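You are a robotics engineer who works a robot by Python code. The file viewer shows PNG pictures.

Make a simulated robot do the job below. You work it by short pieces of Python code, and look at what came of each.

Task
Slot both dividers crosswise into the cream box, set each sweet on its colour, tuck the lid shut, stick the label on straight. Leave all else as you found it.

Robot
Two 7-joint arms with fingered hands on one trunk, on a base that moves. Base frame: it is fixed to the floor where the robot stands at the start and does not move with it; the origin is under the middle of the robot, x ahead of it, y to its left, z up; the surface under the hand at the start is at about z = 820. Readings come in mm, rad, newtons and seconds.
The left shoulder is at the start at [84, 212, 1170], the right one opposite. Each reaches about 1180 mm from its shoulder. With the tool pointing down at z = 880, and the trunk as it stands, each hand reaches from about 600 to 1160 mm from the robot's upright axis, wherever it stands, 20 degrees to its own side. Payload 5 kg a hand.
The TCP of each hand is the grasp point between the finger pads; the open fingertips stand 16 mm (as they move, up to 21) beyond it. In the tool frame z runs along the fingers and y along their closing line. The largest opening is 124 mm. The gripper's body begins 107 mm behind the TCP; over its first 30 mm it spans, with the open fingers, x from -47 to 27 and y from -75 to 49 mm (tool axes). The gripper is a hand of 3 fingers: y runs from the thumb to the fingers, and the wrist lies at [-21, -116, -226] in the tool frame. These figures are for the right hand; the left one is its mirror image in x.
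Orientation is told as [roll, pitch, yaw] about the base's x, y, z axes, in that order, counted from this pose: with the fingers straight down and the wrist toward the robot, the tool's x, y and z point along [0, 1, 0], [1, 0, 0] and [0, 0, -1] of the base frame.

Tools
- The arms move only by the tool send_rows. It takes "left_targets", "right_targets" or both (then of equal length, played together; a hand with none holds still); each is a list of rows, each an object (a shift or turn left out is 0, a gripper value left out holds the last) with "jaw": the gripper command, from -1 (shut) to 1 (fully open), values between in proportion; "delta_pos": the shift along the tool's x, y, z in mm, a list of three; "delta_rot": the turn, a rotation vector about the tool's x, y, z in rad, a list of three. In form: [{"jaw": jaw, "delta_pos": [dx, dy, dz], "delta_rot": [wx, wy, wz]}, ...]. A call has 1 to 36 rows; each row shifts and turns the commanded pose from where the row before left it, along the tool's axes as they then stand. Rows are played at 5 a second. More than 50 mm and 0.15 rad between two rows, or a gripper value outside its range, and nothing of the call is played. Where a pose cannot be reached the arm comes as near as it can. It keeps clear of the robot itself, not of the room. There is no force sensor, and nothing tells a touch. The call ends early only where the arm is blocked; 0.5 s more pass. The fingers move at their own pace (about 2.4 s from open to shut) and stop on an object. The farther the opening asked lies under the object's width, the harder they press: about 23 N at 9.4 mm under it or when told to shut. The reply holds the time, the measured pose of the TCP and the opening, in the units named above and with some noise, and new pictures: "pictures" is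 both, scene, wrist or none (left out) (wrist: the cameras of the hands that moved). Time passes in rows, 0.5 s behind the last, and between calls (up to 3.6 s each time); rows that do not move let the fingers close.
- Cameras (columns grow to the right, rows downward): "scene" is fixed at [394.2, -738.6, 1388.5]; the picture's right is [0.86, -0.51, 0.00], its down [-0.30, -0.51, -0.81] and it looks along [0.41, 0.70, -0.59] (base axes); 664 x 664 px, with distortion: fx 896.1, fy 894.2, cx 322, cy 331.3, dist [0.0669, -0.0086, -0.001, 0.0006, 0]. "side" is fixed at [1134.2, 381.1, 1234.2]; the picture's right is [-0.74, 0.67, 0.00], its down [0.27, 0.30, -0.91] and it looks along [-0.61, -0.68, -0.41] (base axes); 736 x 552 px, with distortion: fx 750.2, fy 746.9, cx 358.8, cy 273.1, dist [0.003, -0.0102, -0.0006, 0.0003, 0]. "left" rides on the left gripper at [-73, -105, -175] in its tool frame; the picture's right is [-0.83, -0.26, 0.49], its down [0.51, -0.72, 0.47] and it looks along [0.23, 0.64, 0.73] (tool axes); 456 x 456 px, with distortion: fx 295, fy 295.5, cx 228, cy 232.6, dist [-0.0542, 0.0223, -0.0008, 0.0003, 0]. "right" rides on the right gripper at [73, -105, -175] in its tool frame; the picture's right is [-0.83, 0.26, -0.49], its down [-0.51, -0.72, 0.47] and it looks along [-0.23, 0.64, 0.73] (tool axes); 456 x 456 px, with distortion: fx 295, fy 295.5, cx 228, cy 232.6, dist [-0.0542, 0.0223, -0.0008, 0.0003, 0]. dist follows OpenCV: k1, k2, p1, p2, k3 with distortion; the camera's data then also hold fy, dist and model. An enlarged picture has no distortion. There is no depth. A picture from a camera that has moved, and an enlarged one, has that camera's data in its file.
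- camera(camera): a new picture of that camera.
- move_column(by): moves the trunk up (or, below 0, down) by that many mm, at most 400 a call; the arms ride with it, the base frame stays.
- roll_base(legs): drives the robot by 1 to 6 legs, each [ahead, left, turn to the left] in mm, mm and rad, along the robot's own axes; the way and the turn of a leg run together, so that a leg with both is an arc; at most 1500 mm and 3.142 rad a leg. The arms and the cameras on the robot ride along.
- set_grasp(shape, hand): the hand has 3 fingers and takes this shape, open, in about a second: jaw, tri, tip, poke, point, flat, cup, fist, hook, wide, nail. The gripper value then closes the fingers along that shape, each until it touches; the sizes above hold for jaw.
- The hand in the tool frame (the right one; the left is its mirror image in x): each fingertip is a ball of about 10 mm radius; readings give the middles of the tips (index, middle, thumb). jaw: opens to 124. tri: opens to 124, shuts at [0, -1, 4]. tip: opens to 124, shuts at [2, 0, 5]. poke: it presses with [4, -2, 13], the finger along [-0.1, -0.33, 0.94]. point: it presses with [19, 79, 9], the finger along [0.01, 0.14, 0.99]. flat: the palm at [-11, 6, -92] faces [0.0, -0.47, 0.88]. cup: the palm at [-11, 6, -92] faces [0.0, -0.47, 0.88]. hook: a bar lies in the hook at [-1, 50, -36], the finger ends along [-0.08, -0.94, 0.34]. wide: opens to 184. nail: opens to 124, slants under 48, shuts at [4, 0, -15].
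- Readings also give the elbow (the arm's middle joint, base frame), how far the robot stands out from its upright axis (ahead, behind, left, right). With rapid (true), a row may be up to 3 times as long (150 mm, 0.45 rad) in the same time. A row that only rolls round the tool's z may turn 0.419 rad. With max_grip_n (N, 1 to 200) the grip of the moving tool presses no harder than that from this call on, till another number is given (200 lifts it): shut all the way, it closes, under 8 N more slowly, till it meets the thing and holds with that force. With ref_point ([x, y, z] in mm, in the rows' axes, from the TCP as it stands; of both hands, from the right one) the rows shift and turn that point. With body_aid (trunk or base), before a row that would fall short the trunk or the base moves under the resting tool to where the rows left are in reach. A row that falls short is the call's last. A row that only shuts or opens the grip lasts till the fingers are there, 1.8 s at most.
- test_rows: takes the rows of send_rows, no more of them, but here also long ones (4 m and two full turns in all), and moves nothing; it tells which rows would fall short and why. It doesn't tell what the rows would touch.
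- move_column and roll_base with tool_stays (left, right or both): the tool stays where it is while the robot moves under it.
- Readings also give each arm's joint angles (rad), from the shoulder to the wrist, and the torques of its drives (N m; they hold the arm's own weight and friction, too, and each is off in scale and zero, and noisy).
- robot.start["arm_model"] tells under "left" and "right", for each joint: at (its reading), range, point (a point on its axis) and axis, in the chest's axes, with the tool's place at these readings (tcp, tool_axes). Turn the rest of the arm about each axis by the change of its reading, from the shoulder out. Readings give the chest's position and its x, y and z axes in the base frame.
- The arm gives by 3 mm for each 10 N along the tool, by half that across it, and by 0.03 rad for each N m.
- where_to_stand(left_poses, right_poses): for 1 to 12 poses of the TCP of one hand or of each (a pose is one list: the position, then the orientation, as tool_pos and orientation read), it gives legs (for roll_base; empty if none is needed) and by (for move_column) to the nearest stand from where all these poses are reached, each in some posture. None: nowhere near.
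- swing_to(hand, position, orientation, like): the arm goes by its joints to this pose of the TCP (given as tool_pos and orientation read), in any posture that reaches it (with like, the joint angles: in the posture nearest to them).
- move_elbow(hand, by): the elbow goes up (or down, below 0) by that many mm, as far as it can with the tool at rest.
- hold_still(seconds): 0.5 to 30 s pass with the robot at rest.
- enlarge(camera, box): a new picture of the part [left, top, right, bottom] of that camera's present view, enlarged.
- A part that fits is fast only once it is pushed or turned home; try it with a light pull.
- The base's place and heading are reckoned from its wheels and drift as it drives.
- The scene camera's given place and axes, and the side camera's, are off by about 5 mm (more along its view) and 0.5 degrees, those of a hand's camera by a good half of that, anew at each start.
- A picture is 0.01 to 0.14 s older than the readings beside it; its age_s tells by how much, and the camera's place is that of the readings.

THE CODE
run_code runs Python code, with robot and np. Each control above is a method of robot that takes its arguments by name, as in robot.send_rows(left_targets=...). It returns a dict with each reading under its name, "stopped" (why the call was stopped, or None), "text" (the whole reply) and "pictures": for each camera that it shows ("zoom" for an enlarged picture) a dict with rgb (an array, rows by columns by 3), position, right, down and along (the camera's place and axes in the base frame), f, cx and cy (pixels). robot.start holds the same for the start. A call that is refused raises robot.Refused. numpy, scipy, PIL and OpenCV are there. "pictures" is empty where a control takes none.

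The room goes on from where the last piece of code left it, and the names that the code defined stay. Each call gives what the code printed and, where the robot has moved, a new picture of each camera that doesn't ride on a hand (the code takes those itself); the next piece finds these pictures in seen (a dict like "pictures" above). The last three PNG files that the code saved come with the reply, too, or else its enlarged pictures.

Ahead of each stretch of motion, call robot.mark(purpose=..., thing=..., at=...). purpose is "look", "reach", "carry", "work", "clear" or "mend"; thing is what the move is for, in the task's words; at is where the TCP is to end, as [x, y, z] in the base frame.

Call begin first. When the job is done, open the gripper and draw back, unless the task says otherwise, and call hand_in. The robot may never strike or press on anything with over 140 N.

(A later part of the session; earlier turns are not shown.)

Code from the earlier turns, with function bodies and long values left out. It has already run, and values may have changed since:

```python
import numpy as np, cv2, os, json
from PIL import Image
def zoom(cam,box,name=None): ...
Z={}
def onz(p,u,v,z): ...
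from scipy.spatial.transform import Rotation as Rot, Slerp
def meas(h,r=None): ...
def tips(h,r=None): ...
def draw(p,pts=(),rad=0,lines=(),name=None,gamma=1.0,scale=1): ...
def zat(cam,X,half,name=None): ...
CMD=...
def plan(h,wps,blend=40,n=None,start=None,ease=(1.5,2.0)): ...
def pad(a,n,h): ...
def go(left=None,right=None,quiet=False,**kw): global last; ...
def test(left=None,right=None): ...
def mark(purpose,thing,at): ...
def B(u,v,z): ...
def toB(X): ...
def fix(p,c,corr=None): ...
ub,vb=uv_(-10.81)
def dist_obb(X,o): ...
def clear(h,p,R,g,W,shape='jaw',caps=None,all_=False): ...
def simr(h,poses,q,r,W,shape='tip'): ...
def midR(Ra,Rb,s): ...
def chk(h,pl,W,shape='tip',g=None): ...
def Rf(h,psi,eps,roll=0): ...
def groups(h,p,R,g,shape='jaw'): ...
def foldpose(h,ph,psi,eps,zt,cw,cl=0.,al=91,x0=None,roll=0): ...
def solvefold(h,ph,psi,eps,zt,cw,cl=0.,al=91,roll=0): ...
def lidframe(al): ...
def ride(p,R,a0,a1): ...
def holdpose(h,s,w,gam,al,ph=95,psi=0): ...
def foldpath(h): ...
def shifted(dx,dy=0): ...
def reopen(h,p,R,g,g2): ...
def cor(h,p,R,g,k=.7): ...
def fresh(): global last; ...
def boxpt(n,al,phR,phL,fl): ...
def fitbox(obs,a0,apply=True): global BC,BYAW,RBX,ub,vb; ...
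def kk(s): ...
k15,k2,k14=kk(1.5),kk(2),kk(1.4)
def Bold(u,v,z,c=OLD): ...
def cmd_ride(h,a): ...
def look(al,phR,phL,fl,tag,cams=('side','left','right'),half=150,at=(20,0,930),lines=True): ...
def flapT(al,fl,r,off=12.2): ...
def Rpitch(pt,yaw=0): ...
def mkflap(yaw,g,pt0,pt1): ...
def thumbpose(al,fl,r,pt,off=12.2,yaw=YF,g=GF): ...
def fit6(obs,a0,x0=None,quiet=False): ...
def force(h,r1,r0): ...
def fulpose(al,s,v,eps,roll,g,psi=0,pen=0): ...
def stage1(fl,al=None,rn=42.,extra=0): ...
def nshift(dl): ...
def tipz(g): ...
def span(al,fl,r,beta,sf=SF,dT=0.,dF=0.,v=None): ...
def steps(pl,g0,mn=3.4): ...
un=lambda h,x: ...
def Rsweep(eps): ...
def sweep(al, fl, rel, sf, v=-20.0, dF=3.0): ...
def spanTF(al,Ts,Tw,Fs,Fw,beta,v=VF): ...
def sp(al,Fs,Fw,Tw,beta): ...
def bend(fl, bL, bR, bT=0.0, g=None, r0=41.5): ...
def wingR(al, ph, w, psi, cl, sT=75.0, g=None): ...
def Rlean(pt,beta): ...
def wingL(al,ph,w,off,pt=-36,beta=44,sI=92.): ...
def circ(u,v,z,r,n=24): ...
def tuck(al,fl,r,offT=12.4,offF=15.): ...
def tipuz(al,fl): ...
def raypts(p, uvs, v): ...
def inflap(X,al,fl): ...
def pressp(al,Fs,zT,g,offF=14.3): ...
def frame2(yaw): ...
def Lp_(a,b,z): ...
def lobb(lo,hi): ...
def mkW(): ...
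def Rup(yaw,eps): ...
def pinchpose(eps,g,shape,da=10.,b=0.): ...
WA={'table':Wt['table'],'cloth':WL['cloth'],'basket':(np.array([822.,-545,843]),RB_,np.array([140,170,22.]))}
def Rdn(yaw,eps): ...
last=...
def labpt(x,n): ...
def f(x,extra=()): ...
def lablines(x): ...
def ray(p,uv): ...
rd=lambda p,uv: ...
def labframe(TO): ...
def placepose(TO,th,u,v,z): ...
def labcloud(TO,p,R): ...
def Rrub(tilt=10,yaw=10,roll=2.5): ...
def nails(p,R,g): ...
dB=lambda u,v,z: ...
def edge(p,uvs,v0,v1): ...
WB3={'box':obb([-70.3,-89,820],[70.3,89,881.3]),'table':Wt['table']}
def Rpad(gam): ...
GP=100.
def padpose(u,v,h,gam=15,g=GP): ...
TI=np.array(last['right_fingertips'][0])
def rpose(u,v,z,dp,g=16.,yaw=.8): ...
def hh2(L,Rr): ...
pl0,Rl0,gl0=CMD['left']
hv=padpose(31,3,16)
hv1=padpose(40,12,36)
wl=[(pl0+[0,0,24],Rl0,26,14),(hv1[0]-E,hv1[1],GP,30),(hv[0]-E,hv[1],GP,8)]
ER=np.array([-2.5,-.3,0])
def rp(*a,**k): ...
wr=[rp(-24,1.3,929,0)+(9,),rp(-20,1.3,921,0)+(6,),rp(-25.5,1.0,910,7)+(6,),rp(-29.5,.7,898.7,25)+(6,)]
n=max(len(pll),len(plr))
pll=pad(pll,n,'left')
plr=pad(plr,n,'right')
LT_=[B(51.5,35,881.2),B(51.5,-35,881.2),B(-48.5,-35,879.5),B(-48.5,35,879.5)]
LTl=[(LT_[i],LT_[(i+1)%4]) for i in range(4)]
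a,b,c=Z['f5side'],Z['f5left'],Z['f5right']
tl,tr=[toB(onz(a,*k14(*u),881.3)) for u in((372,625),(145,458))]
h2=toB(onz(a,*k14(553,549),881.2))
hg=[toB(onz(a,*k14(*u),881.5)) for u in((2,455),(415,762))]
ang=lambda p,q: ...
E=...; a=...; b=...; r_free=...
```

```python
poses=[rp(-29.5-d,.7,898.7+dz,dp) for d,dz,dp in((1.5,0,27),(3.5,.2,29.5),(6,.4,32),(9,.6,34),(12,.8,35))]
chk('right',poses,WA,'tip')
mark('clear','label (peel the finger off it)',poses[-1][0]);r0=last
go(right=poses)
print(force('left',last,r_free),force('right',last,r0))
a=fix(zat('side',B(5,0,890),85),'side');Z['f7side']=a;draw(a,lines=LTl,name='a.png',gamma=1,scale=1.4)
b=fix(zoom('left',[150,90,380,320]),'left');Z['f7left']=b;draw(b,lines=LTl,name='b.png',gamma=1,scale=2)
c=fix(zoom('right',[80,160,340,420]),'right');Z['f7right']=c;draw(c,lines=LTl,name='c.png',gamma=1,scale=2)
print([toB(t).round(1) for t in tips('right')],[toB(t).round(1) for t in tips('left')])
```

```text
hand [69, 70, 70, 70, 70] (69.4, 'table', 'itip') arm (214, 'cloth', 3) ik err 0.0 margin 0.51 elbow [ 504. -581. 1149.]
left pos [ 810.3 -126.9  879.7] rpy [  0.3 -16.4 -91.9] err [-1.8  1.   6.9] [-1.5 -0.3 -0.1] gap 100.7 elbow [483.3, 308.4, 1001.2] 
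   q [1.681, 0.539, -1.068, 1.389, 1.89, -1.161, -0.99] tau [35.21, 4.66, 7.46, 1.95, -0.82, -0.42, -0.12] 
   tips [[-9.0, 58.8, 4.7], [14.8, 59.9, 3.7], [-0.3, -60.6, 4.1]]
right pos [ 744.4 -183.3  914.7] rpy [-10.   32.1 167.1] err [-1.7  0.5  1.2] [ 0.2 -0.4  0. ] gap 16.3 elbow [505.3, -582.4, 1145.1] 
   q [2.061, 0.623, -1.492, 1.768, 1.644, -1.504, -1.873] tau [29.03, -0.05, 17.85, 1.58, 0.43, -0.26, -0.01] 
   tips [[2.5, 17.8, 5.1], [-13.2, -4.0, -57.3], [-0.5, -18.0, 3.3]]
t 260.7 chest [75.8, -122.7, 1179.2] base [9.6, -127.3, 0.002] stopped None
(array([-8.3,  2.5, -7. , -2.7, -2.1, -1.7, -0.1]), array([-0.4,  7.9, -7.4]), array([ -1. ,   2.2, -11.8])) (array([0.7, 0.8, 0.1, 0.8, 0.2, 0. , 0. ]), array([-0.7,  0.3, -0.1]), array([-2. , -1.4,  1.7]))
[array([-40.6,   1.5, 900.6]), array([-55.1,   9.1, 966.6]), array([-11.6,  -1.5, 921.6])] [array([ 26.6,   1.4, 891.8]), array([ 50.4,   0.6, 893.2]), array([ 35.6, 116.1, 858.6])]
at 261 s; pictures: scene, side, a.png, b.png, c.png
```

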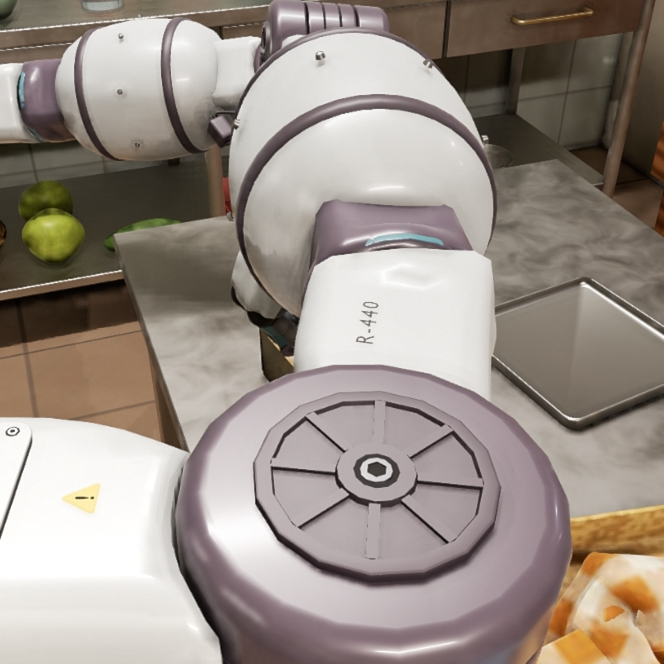

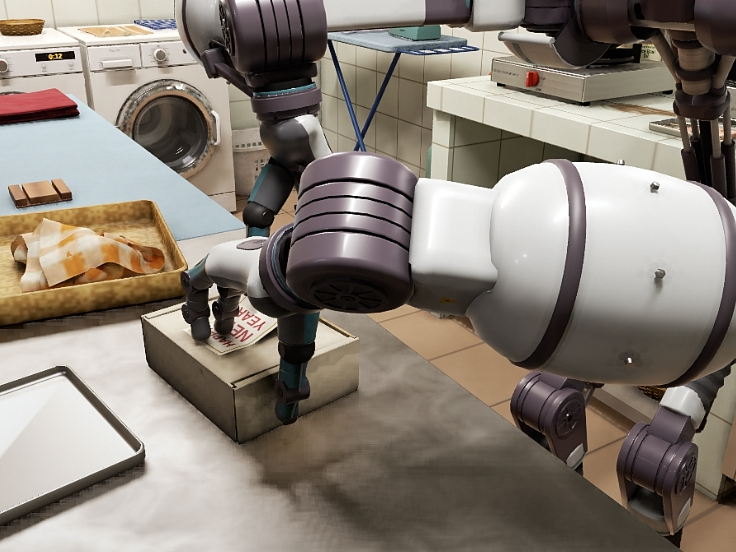

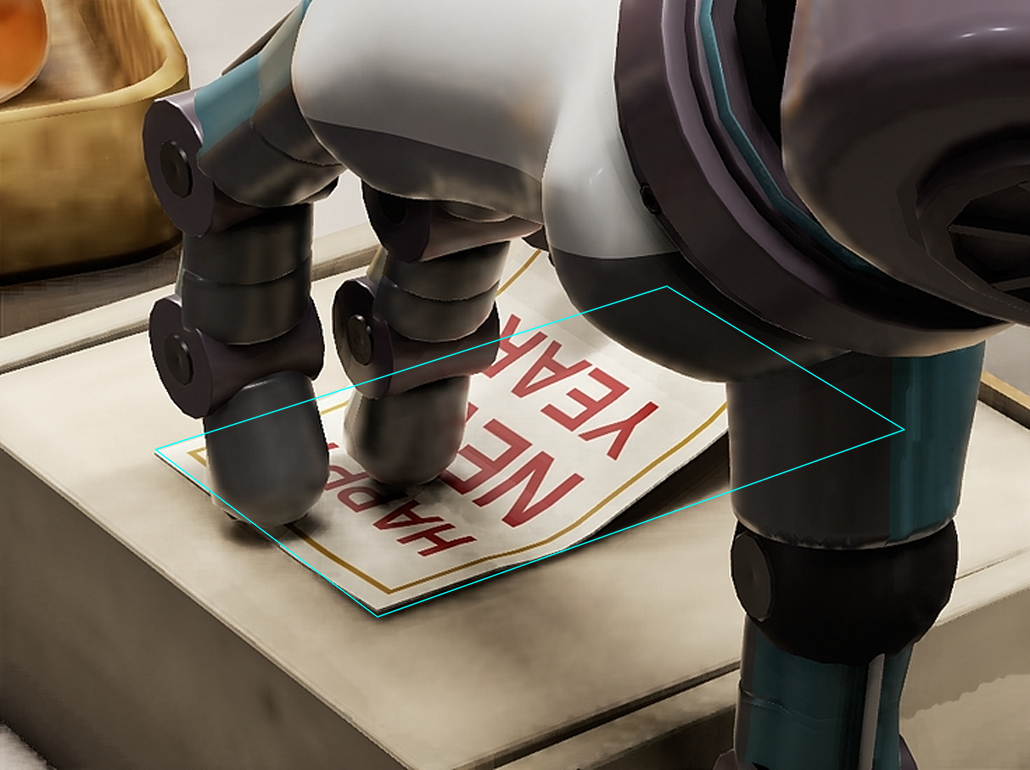

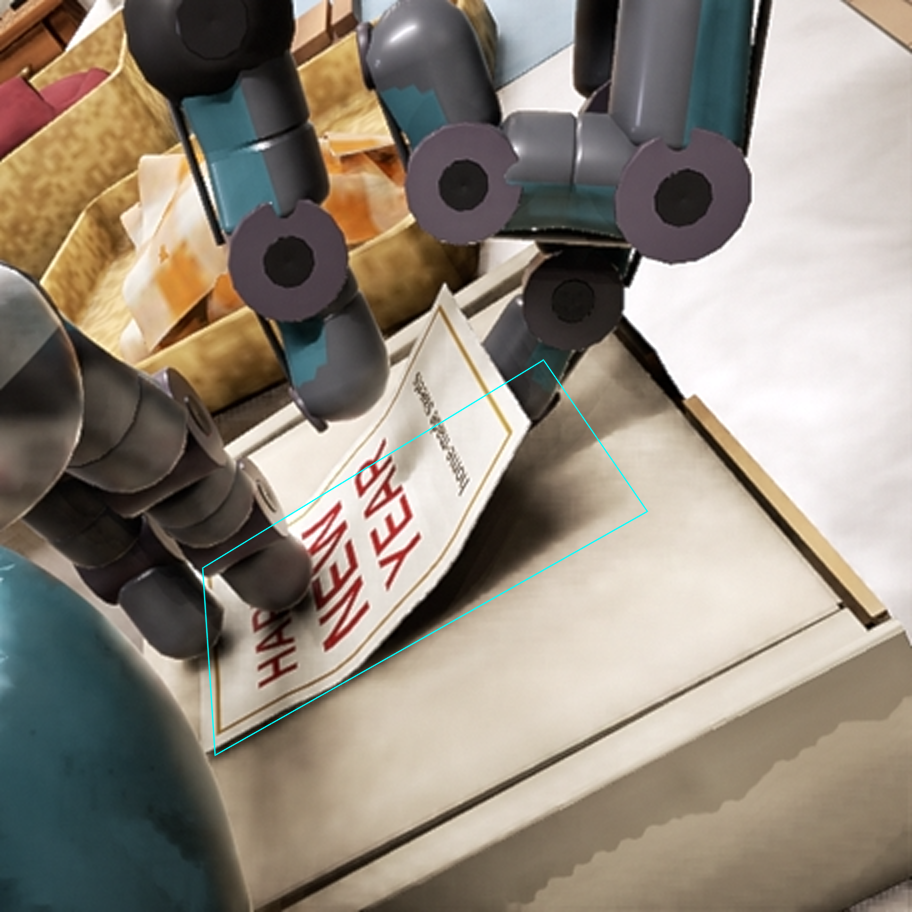

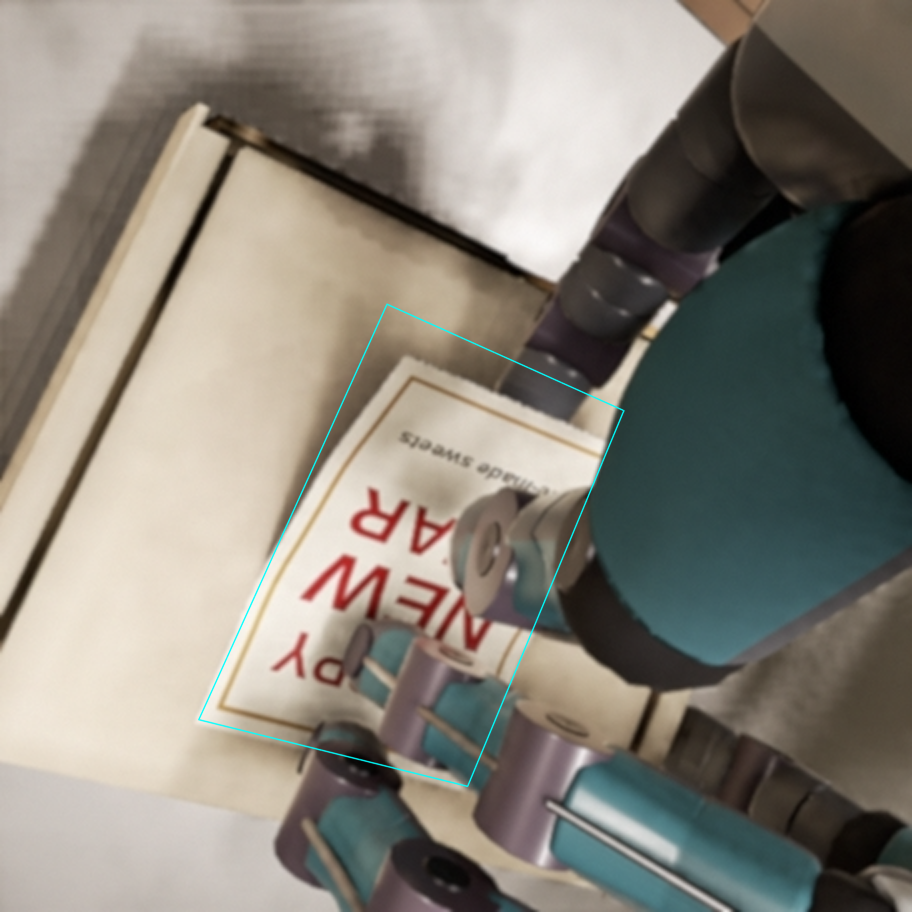

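```python
p0,R0_,g0=CMD['right']
Rrest=Rup(12,50)
w=[(p0+dB(-16,0,1),R0_,16,6),(p0+dB(-42,-4,10),R0_,16,14),(p0+dB(-70,-60,70),midR(R0_,Rrest,.5),50,35),(np.array([640,-350,1030.]),Rrest,124,40)]
pl=steps(plan('right',w,blend=[6,15,40],ease=(1,2)),16.);print(len(pl))
for x in pl: print(toB(x[0]).round(),round(x[2]),clear('right',*un('right',x),{**WB3,**WA},'tip'),hh2(meas('left')+(100,),x))
chk('right',pl,WA,'tip');test(right=pl)
```

```text
16
[-30.   0. 914.] 16 (8.4, 'box', 'itip') (13.8, 'idip', 'tnail')
[-36.   0. 914.] 16 (8.8, 'box', 'itip') (19.5, 'idip', 'tnail')
[-42.   0. 915.] 16 (9.4, 'box', 'itip') (25.4, 'idip', 'tnail')
[-53.  -1. 918.] 16 (13.0, 'box', 'itip') (37.7, 'idip', 'tnail')
[-65.  -5. 924.] 16 (20.5, 'box', 'itip') (50.8, 'ipip', 'tnail')
[-77. -19. 940.] 26 (39.2, 'box', 'itip') (63.7, 'ipip', 'tnail')
[-86. -38. 960.] 37 (59.5, 'box', 'itip') (82.3, 'ipip', 'tnail')
[-94. -57. 977.] 47 (77.7, 'box', 'itip') (104.4, 'ipip', 'tnail')
[-100.  -73.  987.] 58 (89.2, 'box', 'itip') (121.6, 'ipip', 'tnail')
[-105.  -88.  996.] 69 (98.2, 'box', 'itip') (137.3, 'ipip', 'tnail')
[-109. -104. 1003.] 80 (107.9, 'box', 'itip') (151.5, 'mpip', 'tnail')
[-114. -121. 1009.] 91 (119.7, 'box', 'itip') (166.0, 'mpip', 'tnail')
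[-119. -137. 1016.] 102 (133.4, 'box', 'itip') (181.0, 'mpip', 'tnail')
[-123. -153. 1023.] 113 (146.8, 'table', 'itip') (196.3, 'mpip', 'tnail')
[-127. -165. 1028.] 124 (148.1, 'table', 'itip') (207.8, 'mpip', 'tnail')
[-128. -169. 1030.] 124 (149.7, 'table', 'itip') (211.9, 'mpip', 'tnail')
hand [70, 71, 71, 75, 81, 94, 110, 123, 130, 135, 138, 141, 144, 148, 149, 150] (70.4, 'table', 'itip') arm (213, 'cloth', 0) ik err 0.0 margin 0.32 elbow [ 370. -724. 1207.]
16 rows: every row is in reach
right fingertips at the last pose, as now bent (base frame): [[627.0, -355.0, 1014.0], [601.0, -345.0, 1076.0], [652.0, -348.0, 1039.0]]
at 261 s; pictures: scene, side
```

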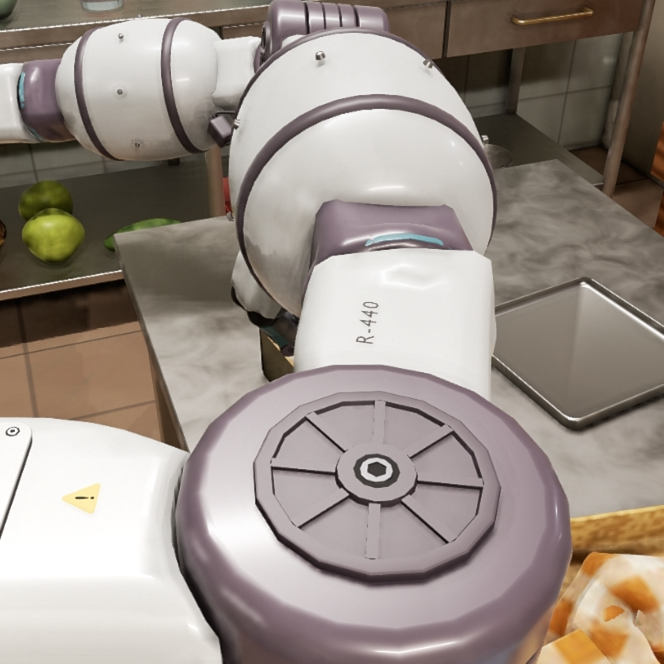

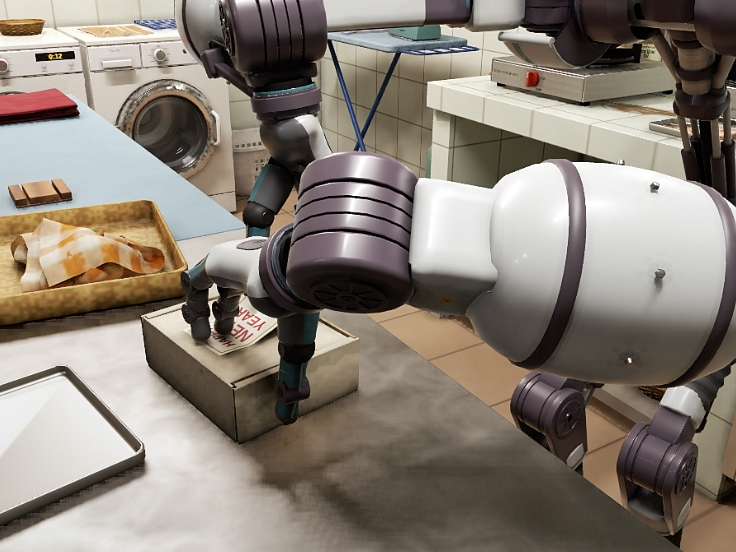

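```python
for P_,Rrest in(((640,-290,975.),Rup(-2,40)),((630,-300,965.),Rup(-25,35)),((620,-280,960.),Rup(-40,35))):
    w=[(p0+dB(-16,0,1),R0_,16,6),(p0+dB(-42,-4,10),R0_,16,14),(p0+dB(-72,-30,42),midR(R0_,Rrest,.45),50,35),(np.array(P_),Rrest,124,40)]
    pl=steps(plan('right',w,blend=[6,15,40],ease=(1,2)),16.);print(len(pl),min(clear('right',*un('right',x),{**WB3,**WA},'tip') for x in pl[3:]))
    chk('right',pl,WA,'tip')
```

```text
16 (13.0, 'box', 'itip')
hand [70, 71, 71, 75, 80, 86, 92, 97, 98, 97, 95, 94, 92, 90, 87, 87] (70.4, 'table', 'itip') arm (213, 'cloth', 0) ik err 0.0 margin 0.25 elbow [ 415. -689. 1191.]
16 (13.0, 'box', 'itip')
hand [70, 71, 71, 75, 80, 86, 92, 95, 95, 93, 90, 86, 82, 78, 74, 74] (70.4, 'table', 'itip') arm (213, 'cloth', 0) ik err 0.0 margin 0.23 elbow [ 441. -664. 1198.]
16 (13.0, 'box', 'itip')
hand [70, 71, 71, 75, 80, 86, 92, 95, 94, 91, 88, 83, 79, 74, 69, 69] (68.7, 'table', 'itip') arm (213, 'cloth', 0) ik err 0.0 margin 0.29 elbow [ 474. -625. 1207.]
at 261 s; pictures: none, as the robot has not moved
```

```python
Rrest=Rf('right',15,55);P_=np.array([650,-320,965.])
w=[(p0+dB(-16,0,1),R0_,16,6),(p0+dB(-42,-4,10),R0_,16,14),(p0+dB(-74,-45,40),midR(R0_,Rrest,.35),50,35),(P_,Rrest,124,40)]
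pl=steps(plan('right',w,blend=[6,15,40],ease=(1,2)),16.);cm=min(clear('right',*un('right',x),{**WB3,**WA},'tip') for x in pl[4:]);print(len(pl),cm,min(hh2(meas('left')+(100,),x) for x in pl))
chk('right',pl,WA,'tip');q,wst,e_,m_,o=simr('right',pl,np.array(last['right_joint angles']),last,WA);print([x[1][3].round().tolist() for x in o[::3]])
t_=test(right=pl)
```

```text
16 (20.1, 'box', 'itip') (13.8, 'idip', 'tnail')
hand [70, 71, 71, 75, 80, 86, 94, 101, 105, 108, 111, 110, 107, 105, 103, 102] (70.4, 'table', 'itip') arm (213, 'cloth', 0) ik err 0.0 margin 0.33 elbow [ 265. -781. 1132.]
[[504.0, -582.0, 1146.0], [497.0, -592.0, 1149.0], [457.0, -647.0, 1146.0], [389.0, -711.0, 1135.0], [316.0, -757.0, 1129.0], [265.0, -781.0, 1132.0]]
16 rows: every row is in reach
right fingertips at the last pose, as now bent (base frame): [[645.0, -302.0, 959.0], [627.0, -329.0, 1018.0], [653.0, -337.0, 962.0]]
at 261 s; pictures: scene, side
```

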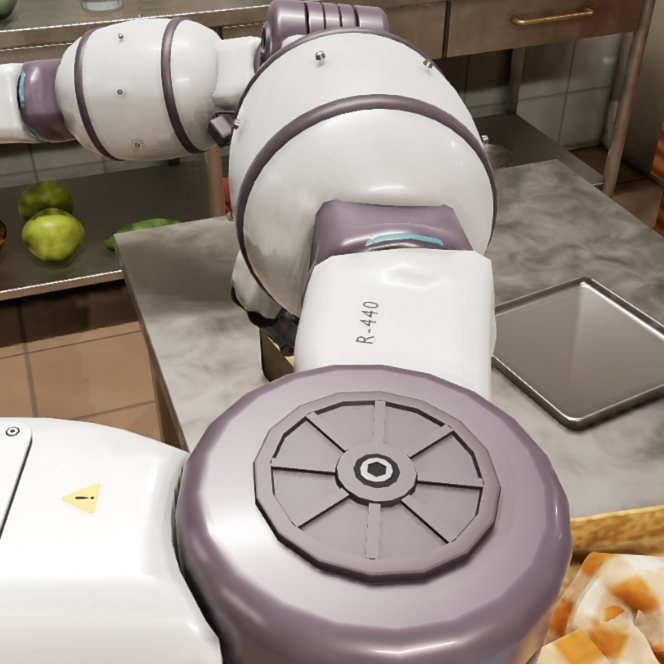

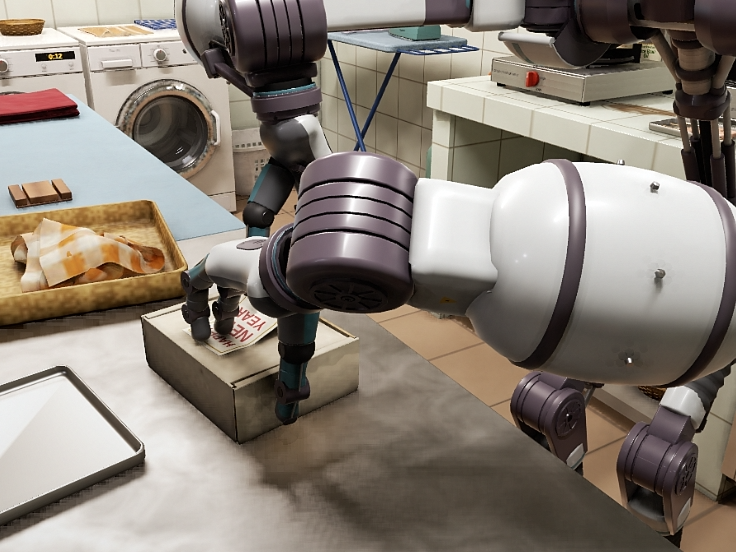

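```python
best=None
for psi,eps,P_ in((-10,45,(650,-270,965.)),(-20,45,(645,-275,965.)),(-20,35,(650,-270,960.)),(-30,45,(640,-280,965.))):
    Rrest=Rf('right',psi,eps);P_=np.array(P_)
    w=[(p0+dB(-16,0,1),R0_,16,6),(p0+dB(-42,-4,10),R0_,16,14),(p0+dB(-74,-35,36),midR(R0_,Rrest,.35),50,35),(P_,Rrest,124,40)]
    pl=steps(plan('right',w,blend=[6,15,40],ease=(1,2)),16.);cm=min(clear('right',*un('right',x),{**WB3,**WA},'tip') for x in pl[4:])
    q,wst,e_,m_,o=simr('right',pl,np.array(last['right_joint angles']),last,WA);el=np.array([x[1][3] for x in o])
    print(psi,eps,len(pl),cm,wst,m_,'elbow end',el[-1].round(),'ymin',el[:,1].min().round(),'zmax',el[:,2].max().round(),q.round(1))
    if best is None and el[:,1].min()>-725 and el[:,2].max()<1175 and cm[0]>15 and m_>.2: best=pl
if best is not None:
    pl=best
    mark('clear','label',pl[-1][0])
    go(right=pl)
    a=fix(zat('side',B(5,0,885),85),'side');Z['f8side']=a;draw(a,lines=LTl,name='a.png',gamma=1,scale=1.4)
    b=fix(zoom('left',[150,110,400,360]),'left');Z['f8left']=b;draw(b,name='b.png',gamma=1.2,scale=2)
    c=fix(zoom('right',[0,0,456,456]),'right');Z['f8right']=c;draw(c,name='c.png',gamma=1,scale=2)
```

```text
-10 45 18 (19.4, 'box', 'itip') (213, 'cloth', 0) 0.09 elbow end [ 308. -759. 1104.] ymin -759.0 zmax 1151.0 [ 1.8  1.2 -1.3  2.4  0.8 -0.9 -0.2]
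-20 45 19 (19.7, 'box', 'itip') (213, 'cloth', 0) 0.05 elbow end [ 327. -747. 1097.] ymin -747.0 zmax 1151.0 [ 1.8  1.1 -1.3  2.5  0.7 -1.1  0. ]
-20 35 19 (19.7, 'box', 'itip') (213, 'cloth', 0) 0.01 elbow end [ 330. -739. 1066.] ymin -740.0 zmax 1151.0 [ 1.7  1.1 -1.3  2.5  0.4 -1.1  0. ]
-30 45 20 (20.0, 'box', 'itip') (213, 'cloth', 0) 0.03 elbow end [ 353. -731. 1092.] ymin -732.0 zmax 1151.0 [ 1.8  1.  -1.3  2.5  0.6 -1.3  0.2]
at 261 s; pictures: none, as the robot has not moved
```

```python
Rrest=Rot.from_rotvec(-np.radians(12)*vb).as_matrix()@R0_;P_=np.array([672,-290,972.])
w=[(p0+dB(-16,0,1),R0_,16,6),(p0+dB(-42,-4,10),R0_,16,14),(p0+dB(-62,-35,36),midR(R0_,Rrest,.45),50,35),(P_,Rrest,124,40)]
pl=steps(plan('right',w,blend=[6,15,40],ease=(1,2)),16.);cm=min(clear('right',*un('right',x),{**WB3,**WA},'tip') for x in pl[4:])
q,wst,e_,m_,o=simr('right',pl,np.array(last['right_joint angles']),last,WA);el=np.array([x[1][3] for x in o])
print(len(pl),cm,wst,m_,'elbow end',el[-1].round())
if cm[0]>12 and m_>.15:
    mark('clear','label',pl[-1][0])
    go(right=pl)
    a=fix(zat('side',B(5,0,885),85),'side');Z['f8side']=a;draw(a,lines=LTl,name='a.png',gamma=1,scale=1.4)
    b=fix(zoom('left',[150,110,400,360]),'left');Z['f8left']=b;draw(b,name='b.png',gamma=1.2,scale=2)
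    c=fix(zoom('right',[0,0,456,456]),'right');Z['f8right']=c;draw(c,name='c.png',gamma=1,scale=2)
```

```text
16 (20.3, 'box', 'itip') (213, 'cloth', 0) 0.37 elbow end [ 406. -699. 1174.]
left pos [ 810.5 -127.2  880. ] rpy [  0.3 -16.6 -91.9] err [-1.6  0.7  7.2] [-1.6 -0.3 -0.1] gap 100.7 elbow [484.1, 311.2, 1001.9] 
   q [1.682, 0.539, -1.068, 1.391, 1.89, -1.161, -0.988] tau [33.61, 5.31, 7.5, 2.21, -0.89, -0.52, 0.0] 
   tips [[-9.0, 58.8, 4.7], [15.0, 60.1, 4.8], [-0.3, -60.6, 4.1]]
right pos [ 669.1 -289.9  969.7] rpy [-13.5  43.5 165.2] err [-2.9  0.1 -2.3] [ 0.4 -0.2  0.3] gap 86.7 elbow [404.4, -699.3, 1173.2] 
   q [2.124, 0.949, -1.464, 2.152, 1.546, -1.463, -1.824] tau [22.46, -1.59, 16.15, -1.34, 0.03, -0.21, 0.06] 
   tips [[0.3, 54.6, 4.8], [-13.2, -4.0, -57.3], [0.2, -53.7, 3.9]]
t 264.4 chest [76.5, -122.7, 1180.1] base [9.6, -127.3, 0.002] stopped None
at 267 s; pictures: scene, side, a.png, b.png, c.png
```

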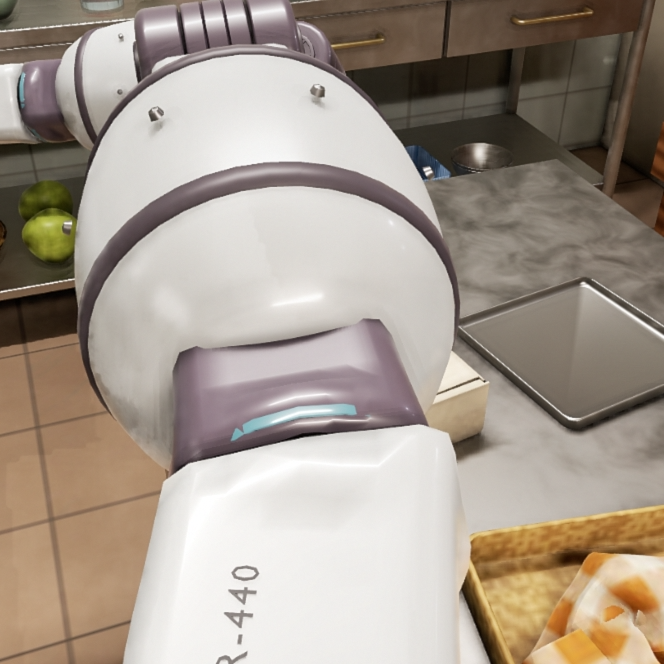

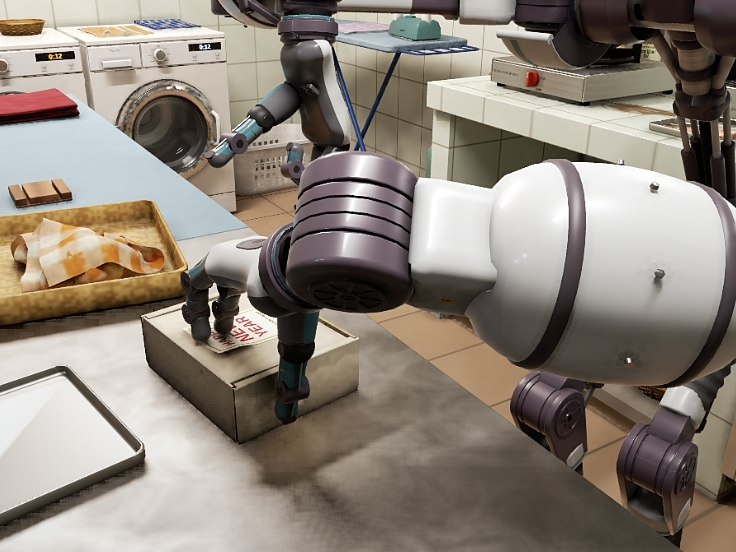

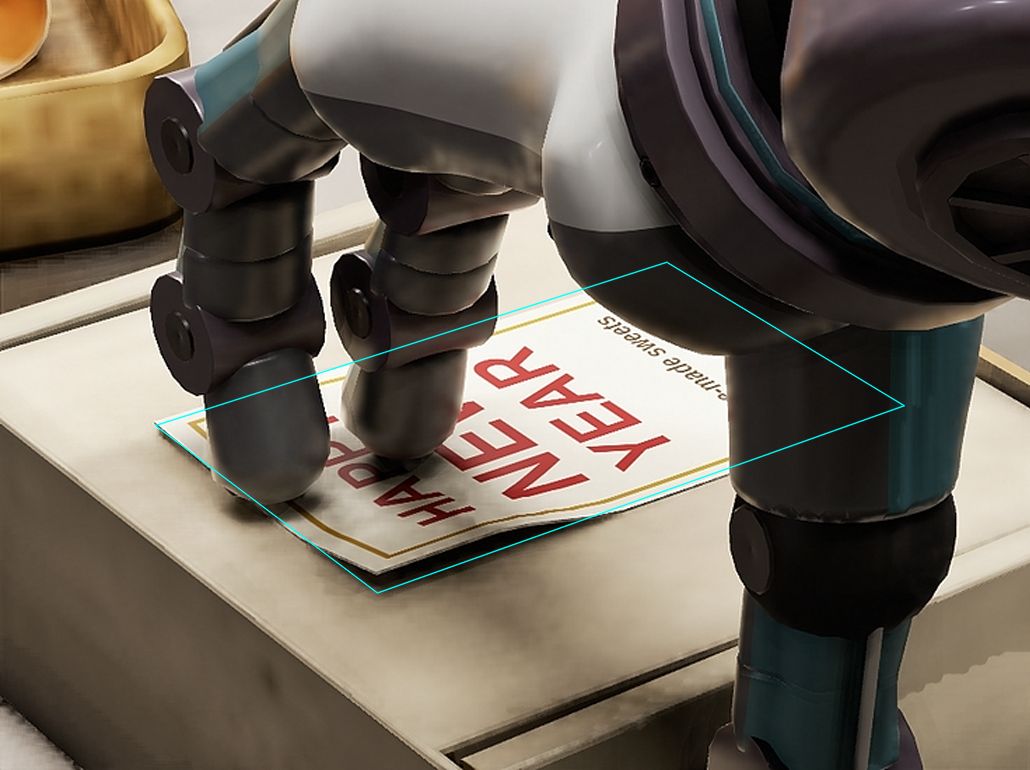

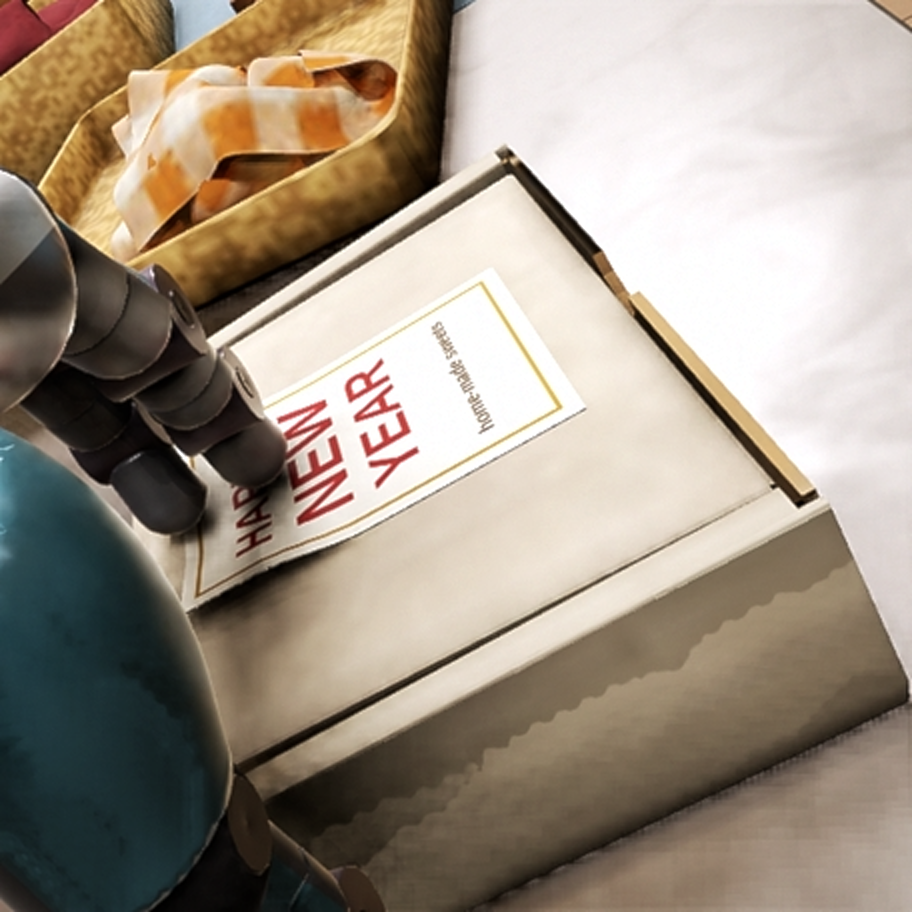

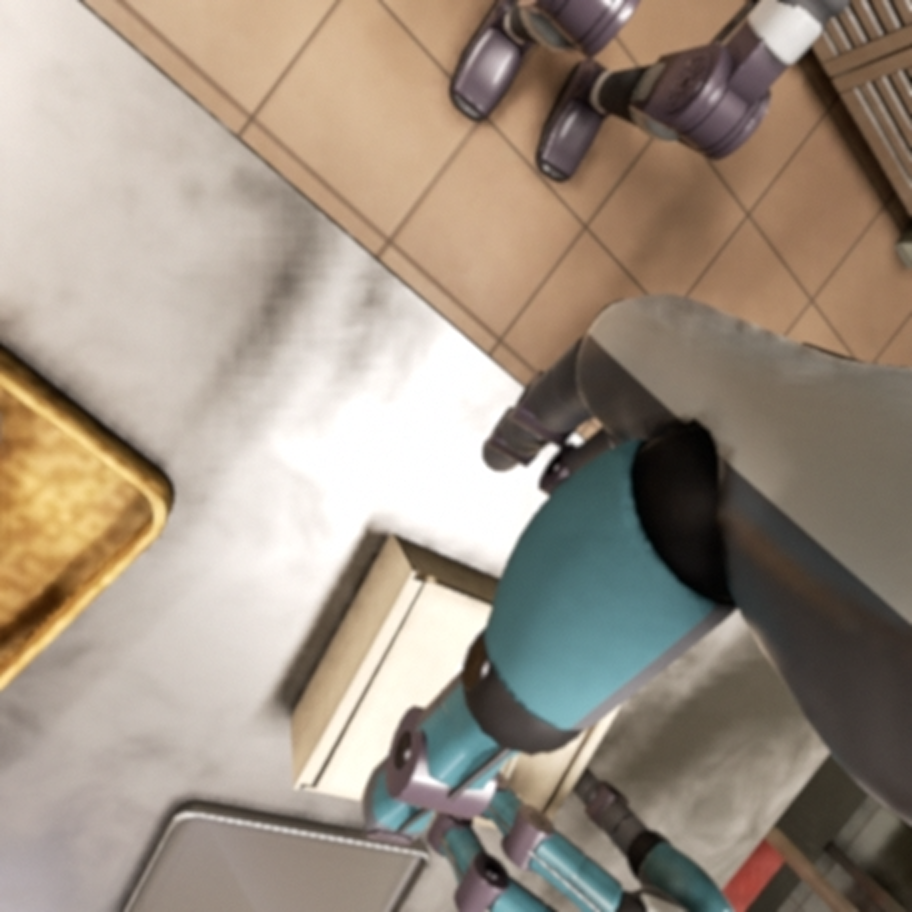

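```python
def dab(u,v,h,gam=12,g=124.,tilt=3.5):
    R=Rot.from_rotvec(-np.radians(tilt)*vb).as_matrix()@Rpad(gam);tm=np.array([3.7,9.5+g/2,4.6])
    zs=881.5-(68.9-u)*np.tan(np.radians(2.6))
    return B(u,v,zs+10.3+h)-R@tm-np.array([-1.8,.8,0]),R,g
x=dab(23,24,0);X,nm,th,fi=groups('left',x[0]+[-1.8,.8,0],*x[1:]);print([(n,toB(X[nm==n][0,:3]).round(1).tolist()) for n in('ttip','itip','mtip')])
x=dab(-15,-22.5,-9);X,nm,th,fi=groups('left',x[0]+[-1.8,.8,0],*x[1:]);print('thumb',dist_obb(X[th],WB3['box']).min(),dist_obb(X[th],WB3['table']).min(),hh2(x,meas('right')+(124,)))
p0,R0l,g0=CMD['left']
a1=dab(23,24,9,g=118.)
poses=[(p0+[0,0,6],R0l,100.),(p0+[0,0,15],R0l,100.),((p0+[0,0,19]+a1[0])/2,midR(R0l,a1[1],.5),109.),a1,dab(23,24,5),dab(23,24,0),dab(23,24,-5),dab(23,24,-8.5),dab(23,24,-8.5),dab(23,24,-8.5)]
for x in poses: 
    X,nm,th,fi=groups('left',*x);print([toB(X[nm==n][0,:3]).round().tolist() for n in('itip','mtip','ttip')])
chk('left',poses,WA,'jaw')
```

```text
[('ttip', [21.0, 164.7, 861.3]), ('itip', [10.8, 24.5, 888.8]), ('mtip', [34.8, 24.5, 890.4])]
thumb 16.592063965505556 19.546682018593515 (117.7, 'mpip', 'ttip')
[[29.0, -0.0, 890.0], [53.0, 0.0, 890.0], [38.0, 115.0, 860.0]]
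[[29.0, -0.0, 899.0], [53.0, 0.0, 899.0], [38.0, 115.0, 869.0]]
[[21.0, 12.0, 900.0], [45.0, 12.0, 901.0], [30.0, 137.0, 872.0]]
[[13.0, 24.0, 898.0], [37.0, 24.0, 899.0], [23.0, 158.0, 872.0]]
[[13.0, 24.0, 894.0], [37.0, 24.0, 895.0], [23.0, 164.0, 866.0]]
[[13.0, 24.0, 889.0], [37.0, 24.0, 890.0], [23.0, 164.0, 861.0]]
[[13.0, 24.0, 884.0], [37.0, 24.0, 885.0], [23.0, 164.0, 856.0]]
[[13.0, 24.0, 880.0], [37.0, 24.0, 882.0], [23.0, 164.0, 853.0]]
[[13.0, 24.0, 880.0], [37.0, 24.0, 882.0], [23.0, 164.0, 853.0]]
[[13.0, 24.0, 880.0], [37.0, 24.0, 882.0], [23.0, 164.0, 853.0]]
hand [29, 38, 41, 40, 35, 30, 25, 22, 22, 22] (21.8, 'table', 'ttip') arm (140, 'table', 0) ik err 0.0 margin 0.83 elbow [ 467.  341. 1007.]
at 267 s; pictures: none, as the robot has not moved
```

```python
mark('work','label (press it on)',poses[-1][0])
go(left=poses,max_grip_n=22)
print(force('left',last,r_free),[toB(t).round(1) for t in tips('left')])
a=fix(zat('side',B(5,0,885),85),'side');Z['f9side']=a;draw(a,lines=LTl,name='a.png',gamma=1,scale=1.4)
b=fix(zoom('left',[150,90,400,340]),'left');Z['f9left']=b;draw(b,name='b.png',gamma=1.2,scale=2);
```

```text
left pos [795.7 -88.7 876.3] rpy [  3.7 -13.4 -92.5] err [-1.7  2.7  5.7] [-1.4 -0.1 -0. ] gap 123.9 elbow [466.7, 344.8, 1006.0] 
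   q [1.669, 0.625, -1.072, 1.497, 1.84, -1.141, -0.977] tau [32.95, 3.09, 8.36, 3.33, -0.01, 0.09, -0.14] 
   tips [[-8.4, 70.4, 4.5], [15.5, 72.8, 4.0], [-0.4, -73.0, 1.7]]
right pos [ 669.3 -289.8  970. ] rpy [-13.4  43.5 165.2] err [-2.7  0.2 -2. ] [ 0.4 -0.1  0.3] gap 112.1 elbow [404.4, -699.3, 1173.2] 
   q [2.124, 0.949, -1.464, 2.15, 1.546, -1.463, -1.826] tau [23.05, -1.1, 16.11, -0.98, 0.11, -0.09, -0.03] 
   tips [[-0.4, 69.3, 3.0], [-13.2, -4.0, -57.3], [-0.2, -71.7, 1.7]]
t 270.4 chest [75.6, -121.9, 1180.5] base [9.6, -127.3, 0.002] stopped None
(array([-10.5,   1. ,  -6.1,  -1.4,  -1.2,  -1.2,  -0.1]), array([-0.4,  5.3, -4.5]), array([ -2.3,   0.3, -12.5])) [array([ 11. ,  27.3, 887.7]), array([ 34.7,  25.1, 890.3]), array([ 20.7, 167.4, 857.7])]
at 272 s; pictures: scene, side, a.png, b.png
```

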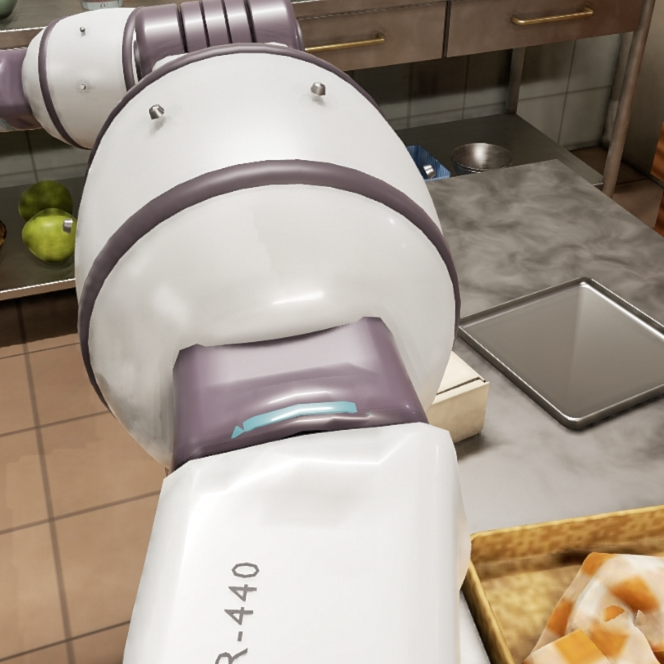

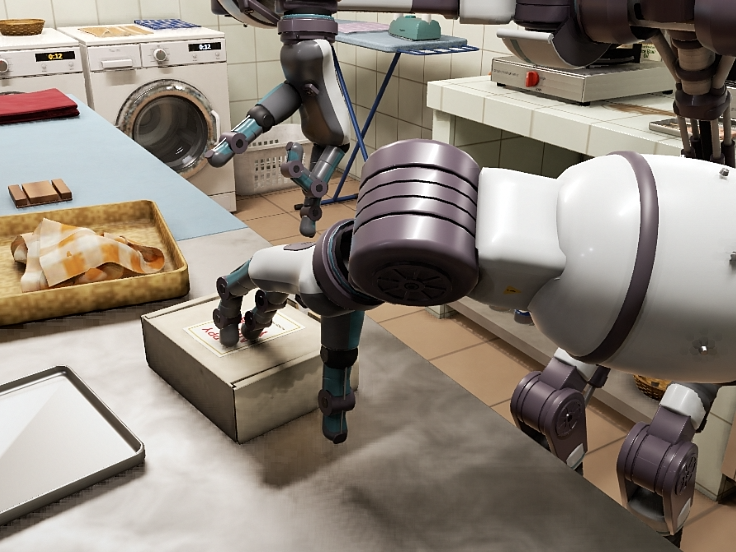

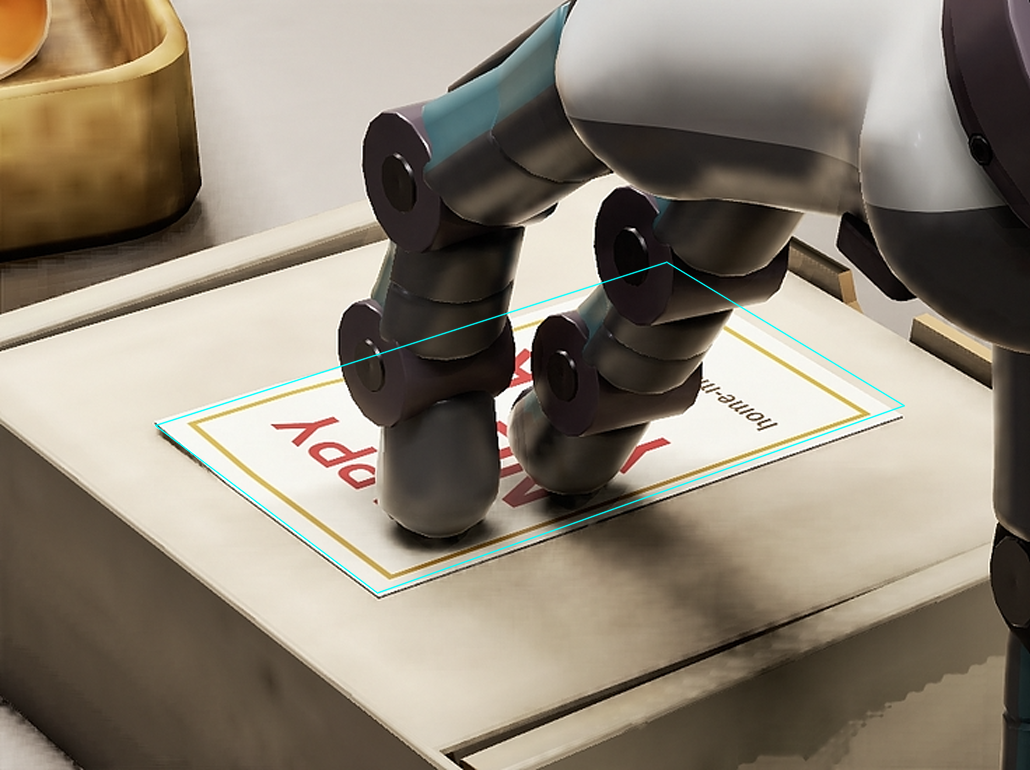

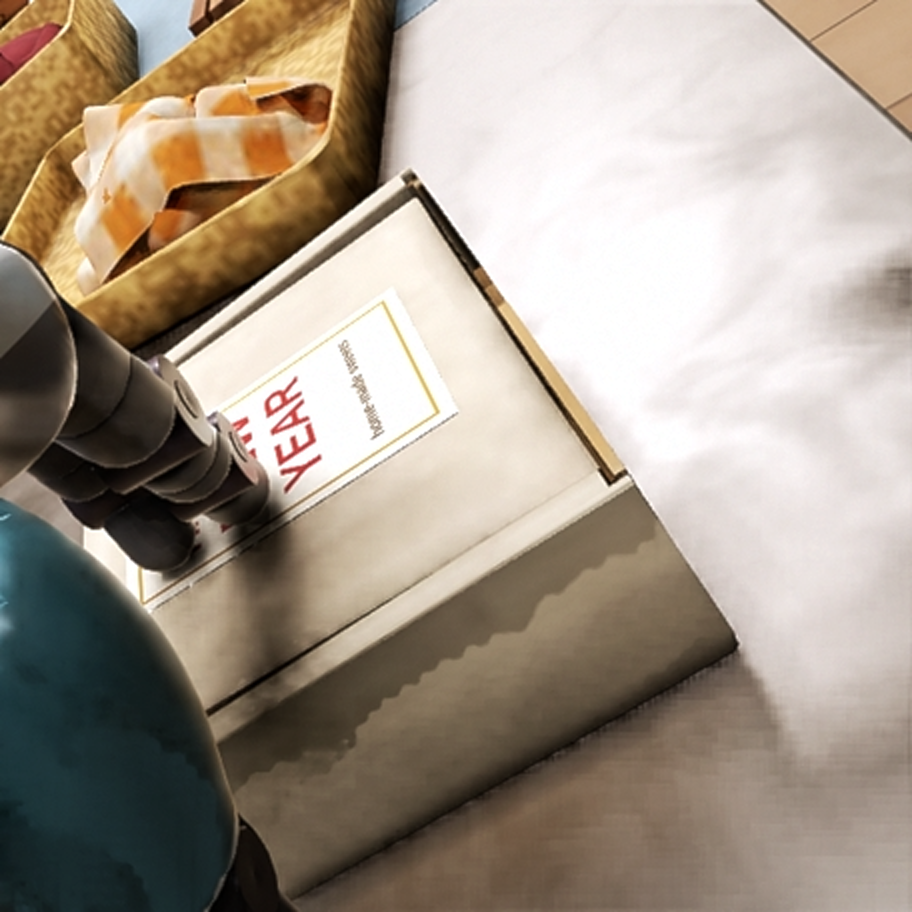

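```python
def dabseq(a,b):
    mid=((a[0]+b[0])/2,(a[1]+b[1])/2)
    return [dab(*a,-2),dab(*a,6),dab(*mid,10),dab(*b,7),dab(*b,1),dab(*b,-5),dab(*b,-8.5),dab(*b,-8.5),dab(*b,-8.5)]
spots=[(23,24),(-16,22.5),(-16,-.5),(-16,-24),(23,-24)]
for i in range(4):
    poses=dabseq(spots[i],spots[i+1])
    mark('work','label (press it on)',poses[-1][0])
    go(left=poses,quiet=True)
    print(spots[i+1],force('left',last,r_free)[2],[toB(t).round(1).tolist() for t in tips('left')[:2]],last['stopped'])
    Z['d%dside'%i]=fix(zat('side',B(5,0,885),85),'side');Z['d%dleft'%i]=fix(zoom('left',[150,90,400,340]),'left')
    if last['stopped']: break
im=[cv2.resize(draw(Z['d%dside'%i],gamma=1),(552,414)) for i in range(4)]
Image.fromarray(np.vstack([np.hstack(im[:2]),np.hstack(im[2:])])).save('a.png')
im=[draw(Z['d%dleft'%i],gamma=1.2) for i in range(4)]
Image.fromarray(np.vstack([np.hstack(im[:2]),np.hstack(im[2:])])).save('b.png')
```

```text
(-16, 22.5) [ -3.    1.6 -14.6] [[-28.2, 25.7, 887.6], [-2.4, 21.9, 889.5]] None
(-16, -0.5) [ -3.8   0.6 -14.9] [[-27.0, 1.7, 887.1], [-4.1, -0.1, 887.9]] None
(-16, -24) [ -2.9  -0.  -14.5] [[-27.5, -22.0, 886.0], [-2.0, -22.5, 888.8]] None
(23, -24) [ -1.8  -1.2 -12.2] [[13.2, -23.9, 889.1], [37.6, -24.7, 891.1]] None
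at 288 s; pictures: scene, side, a.png, b.png
```

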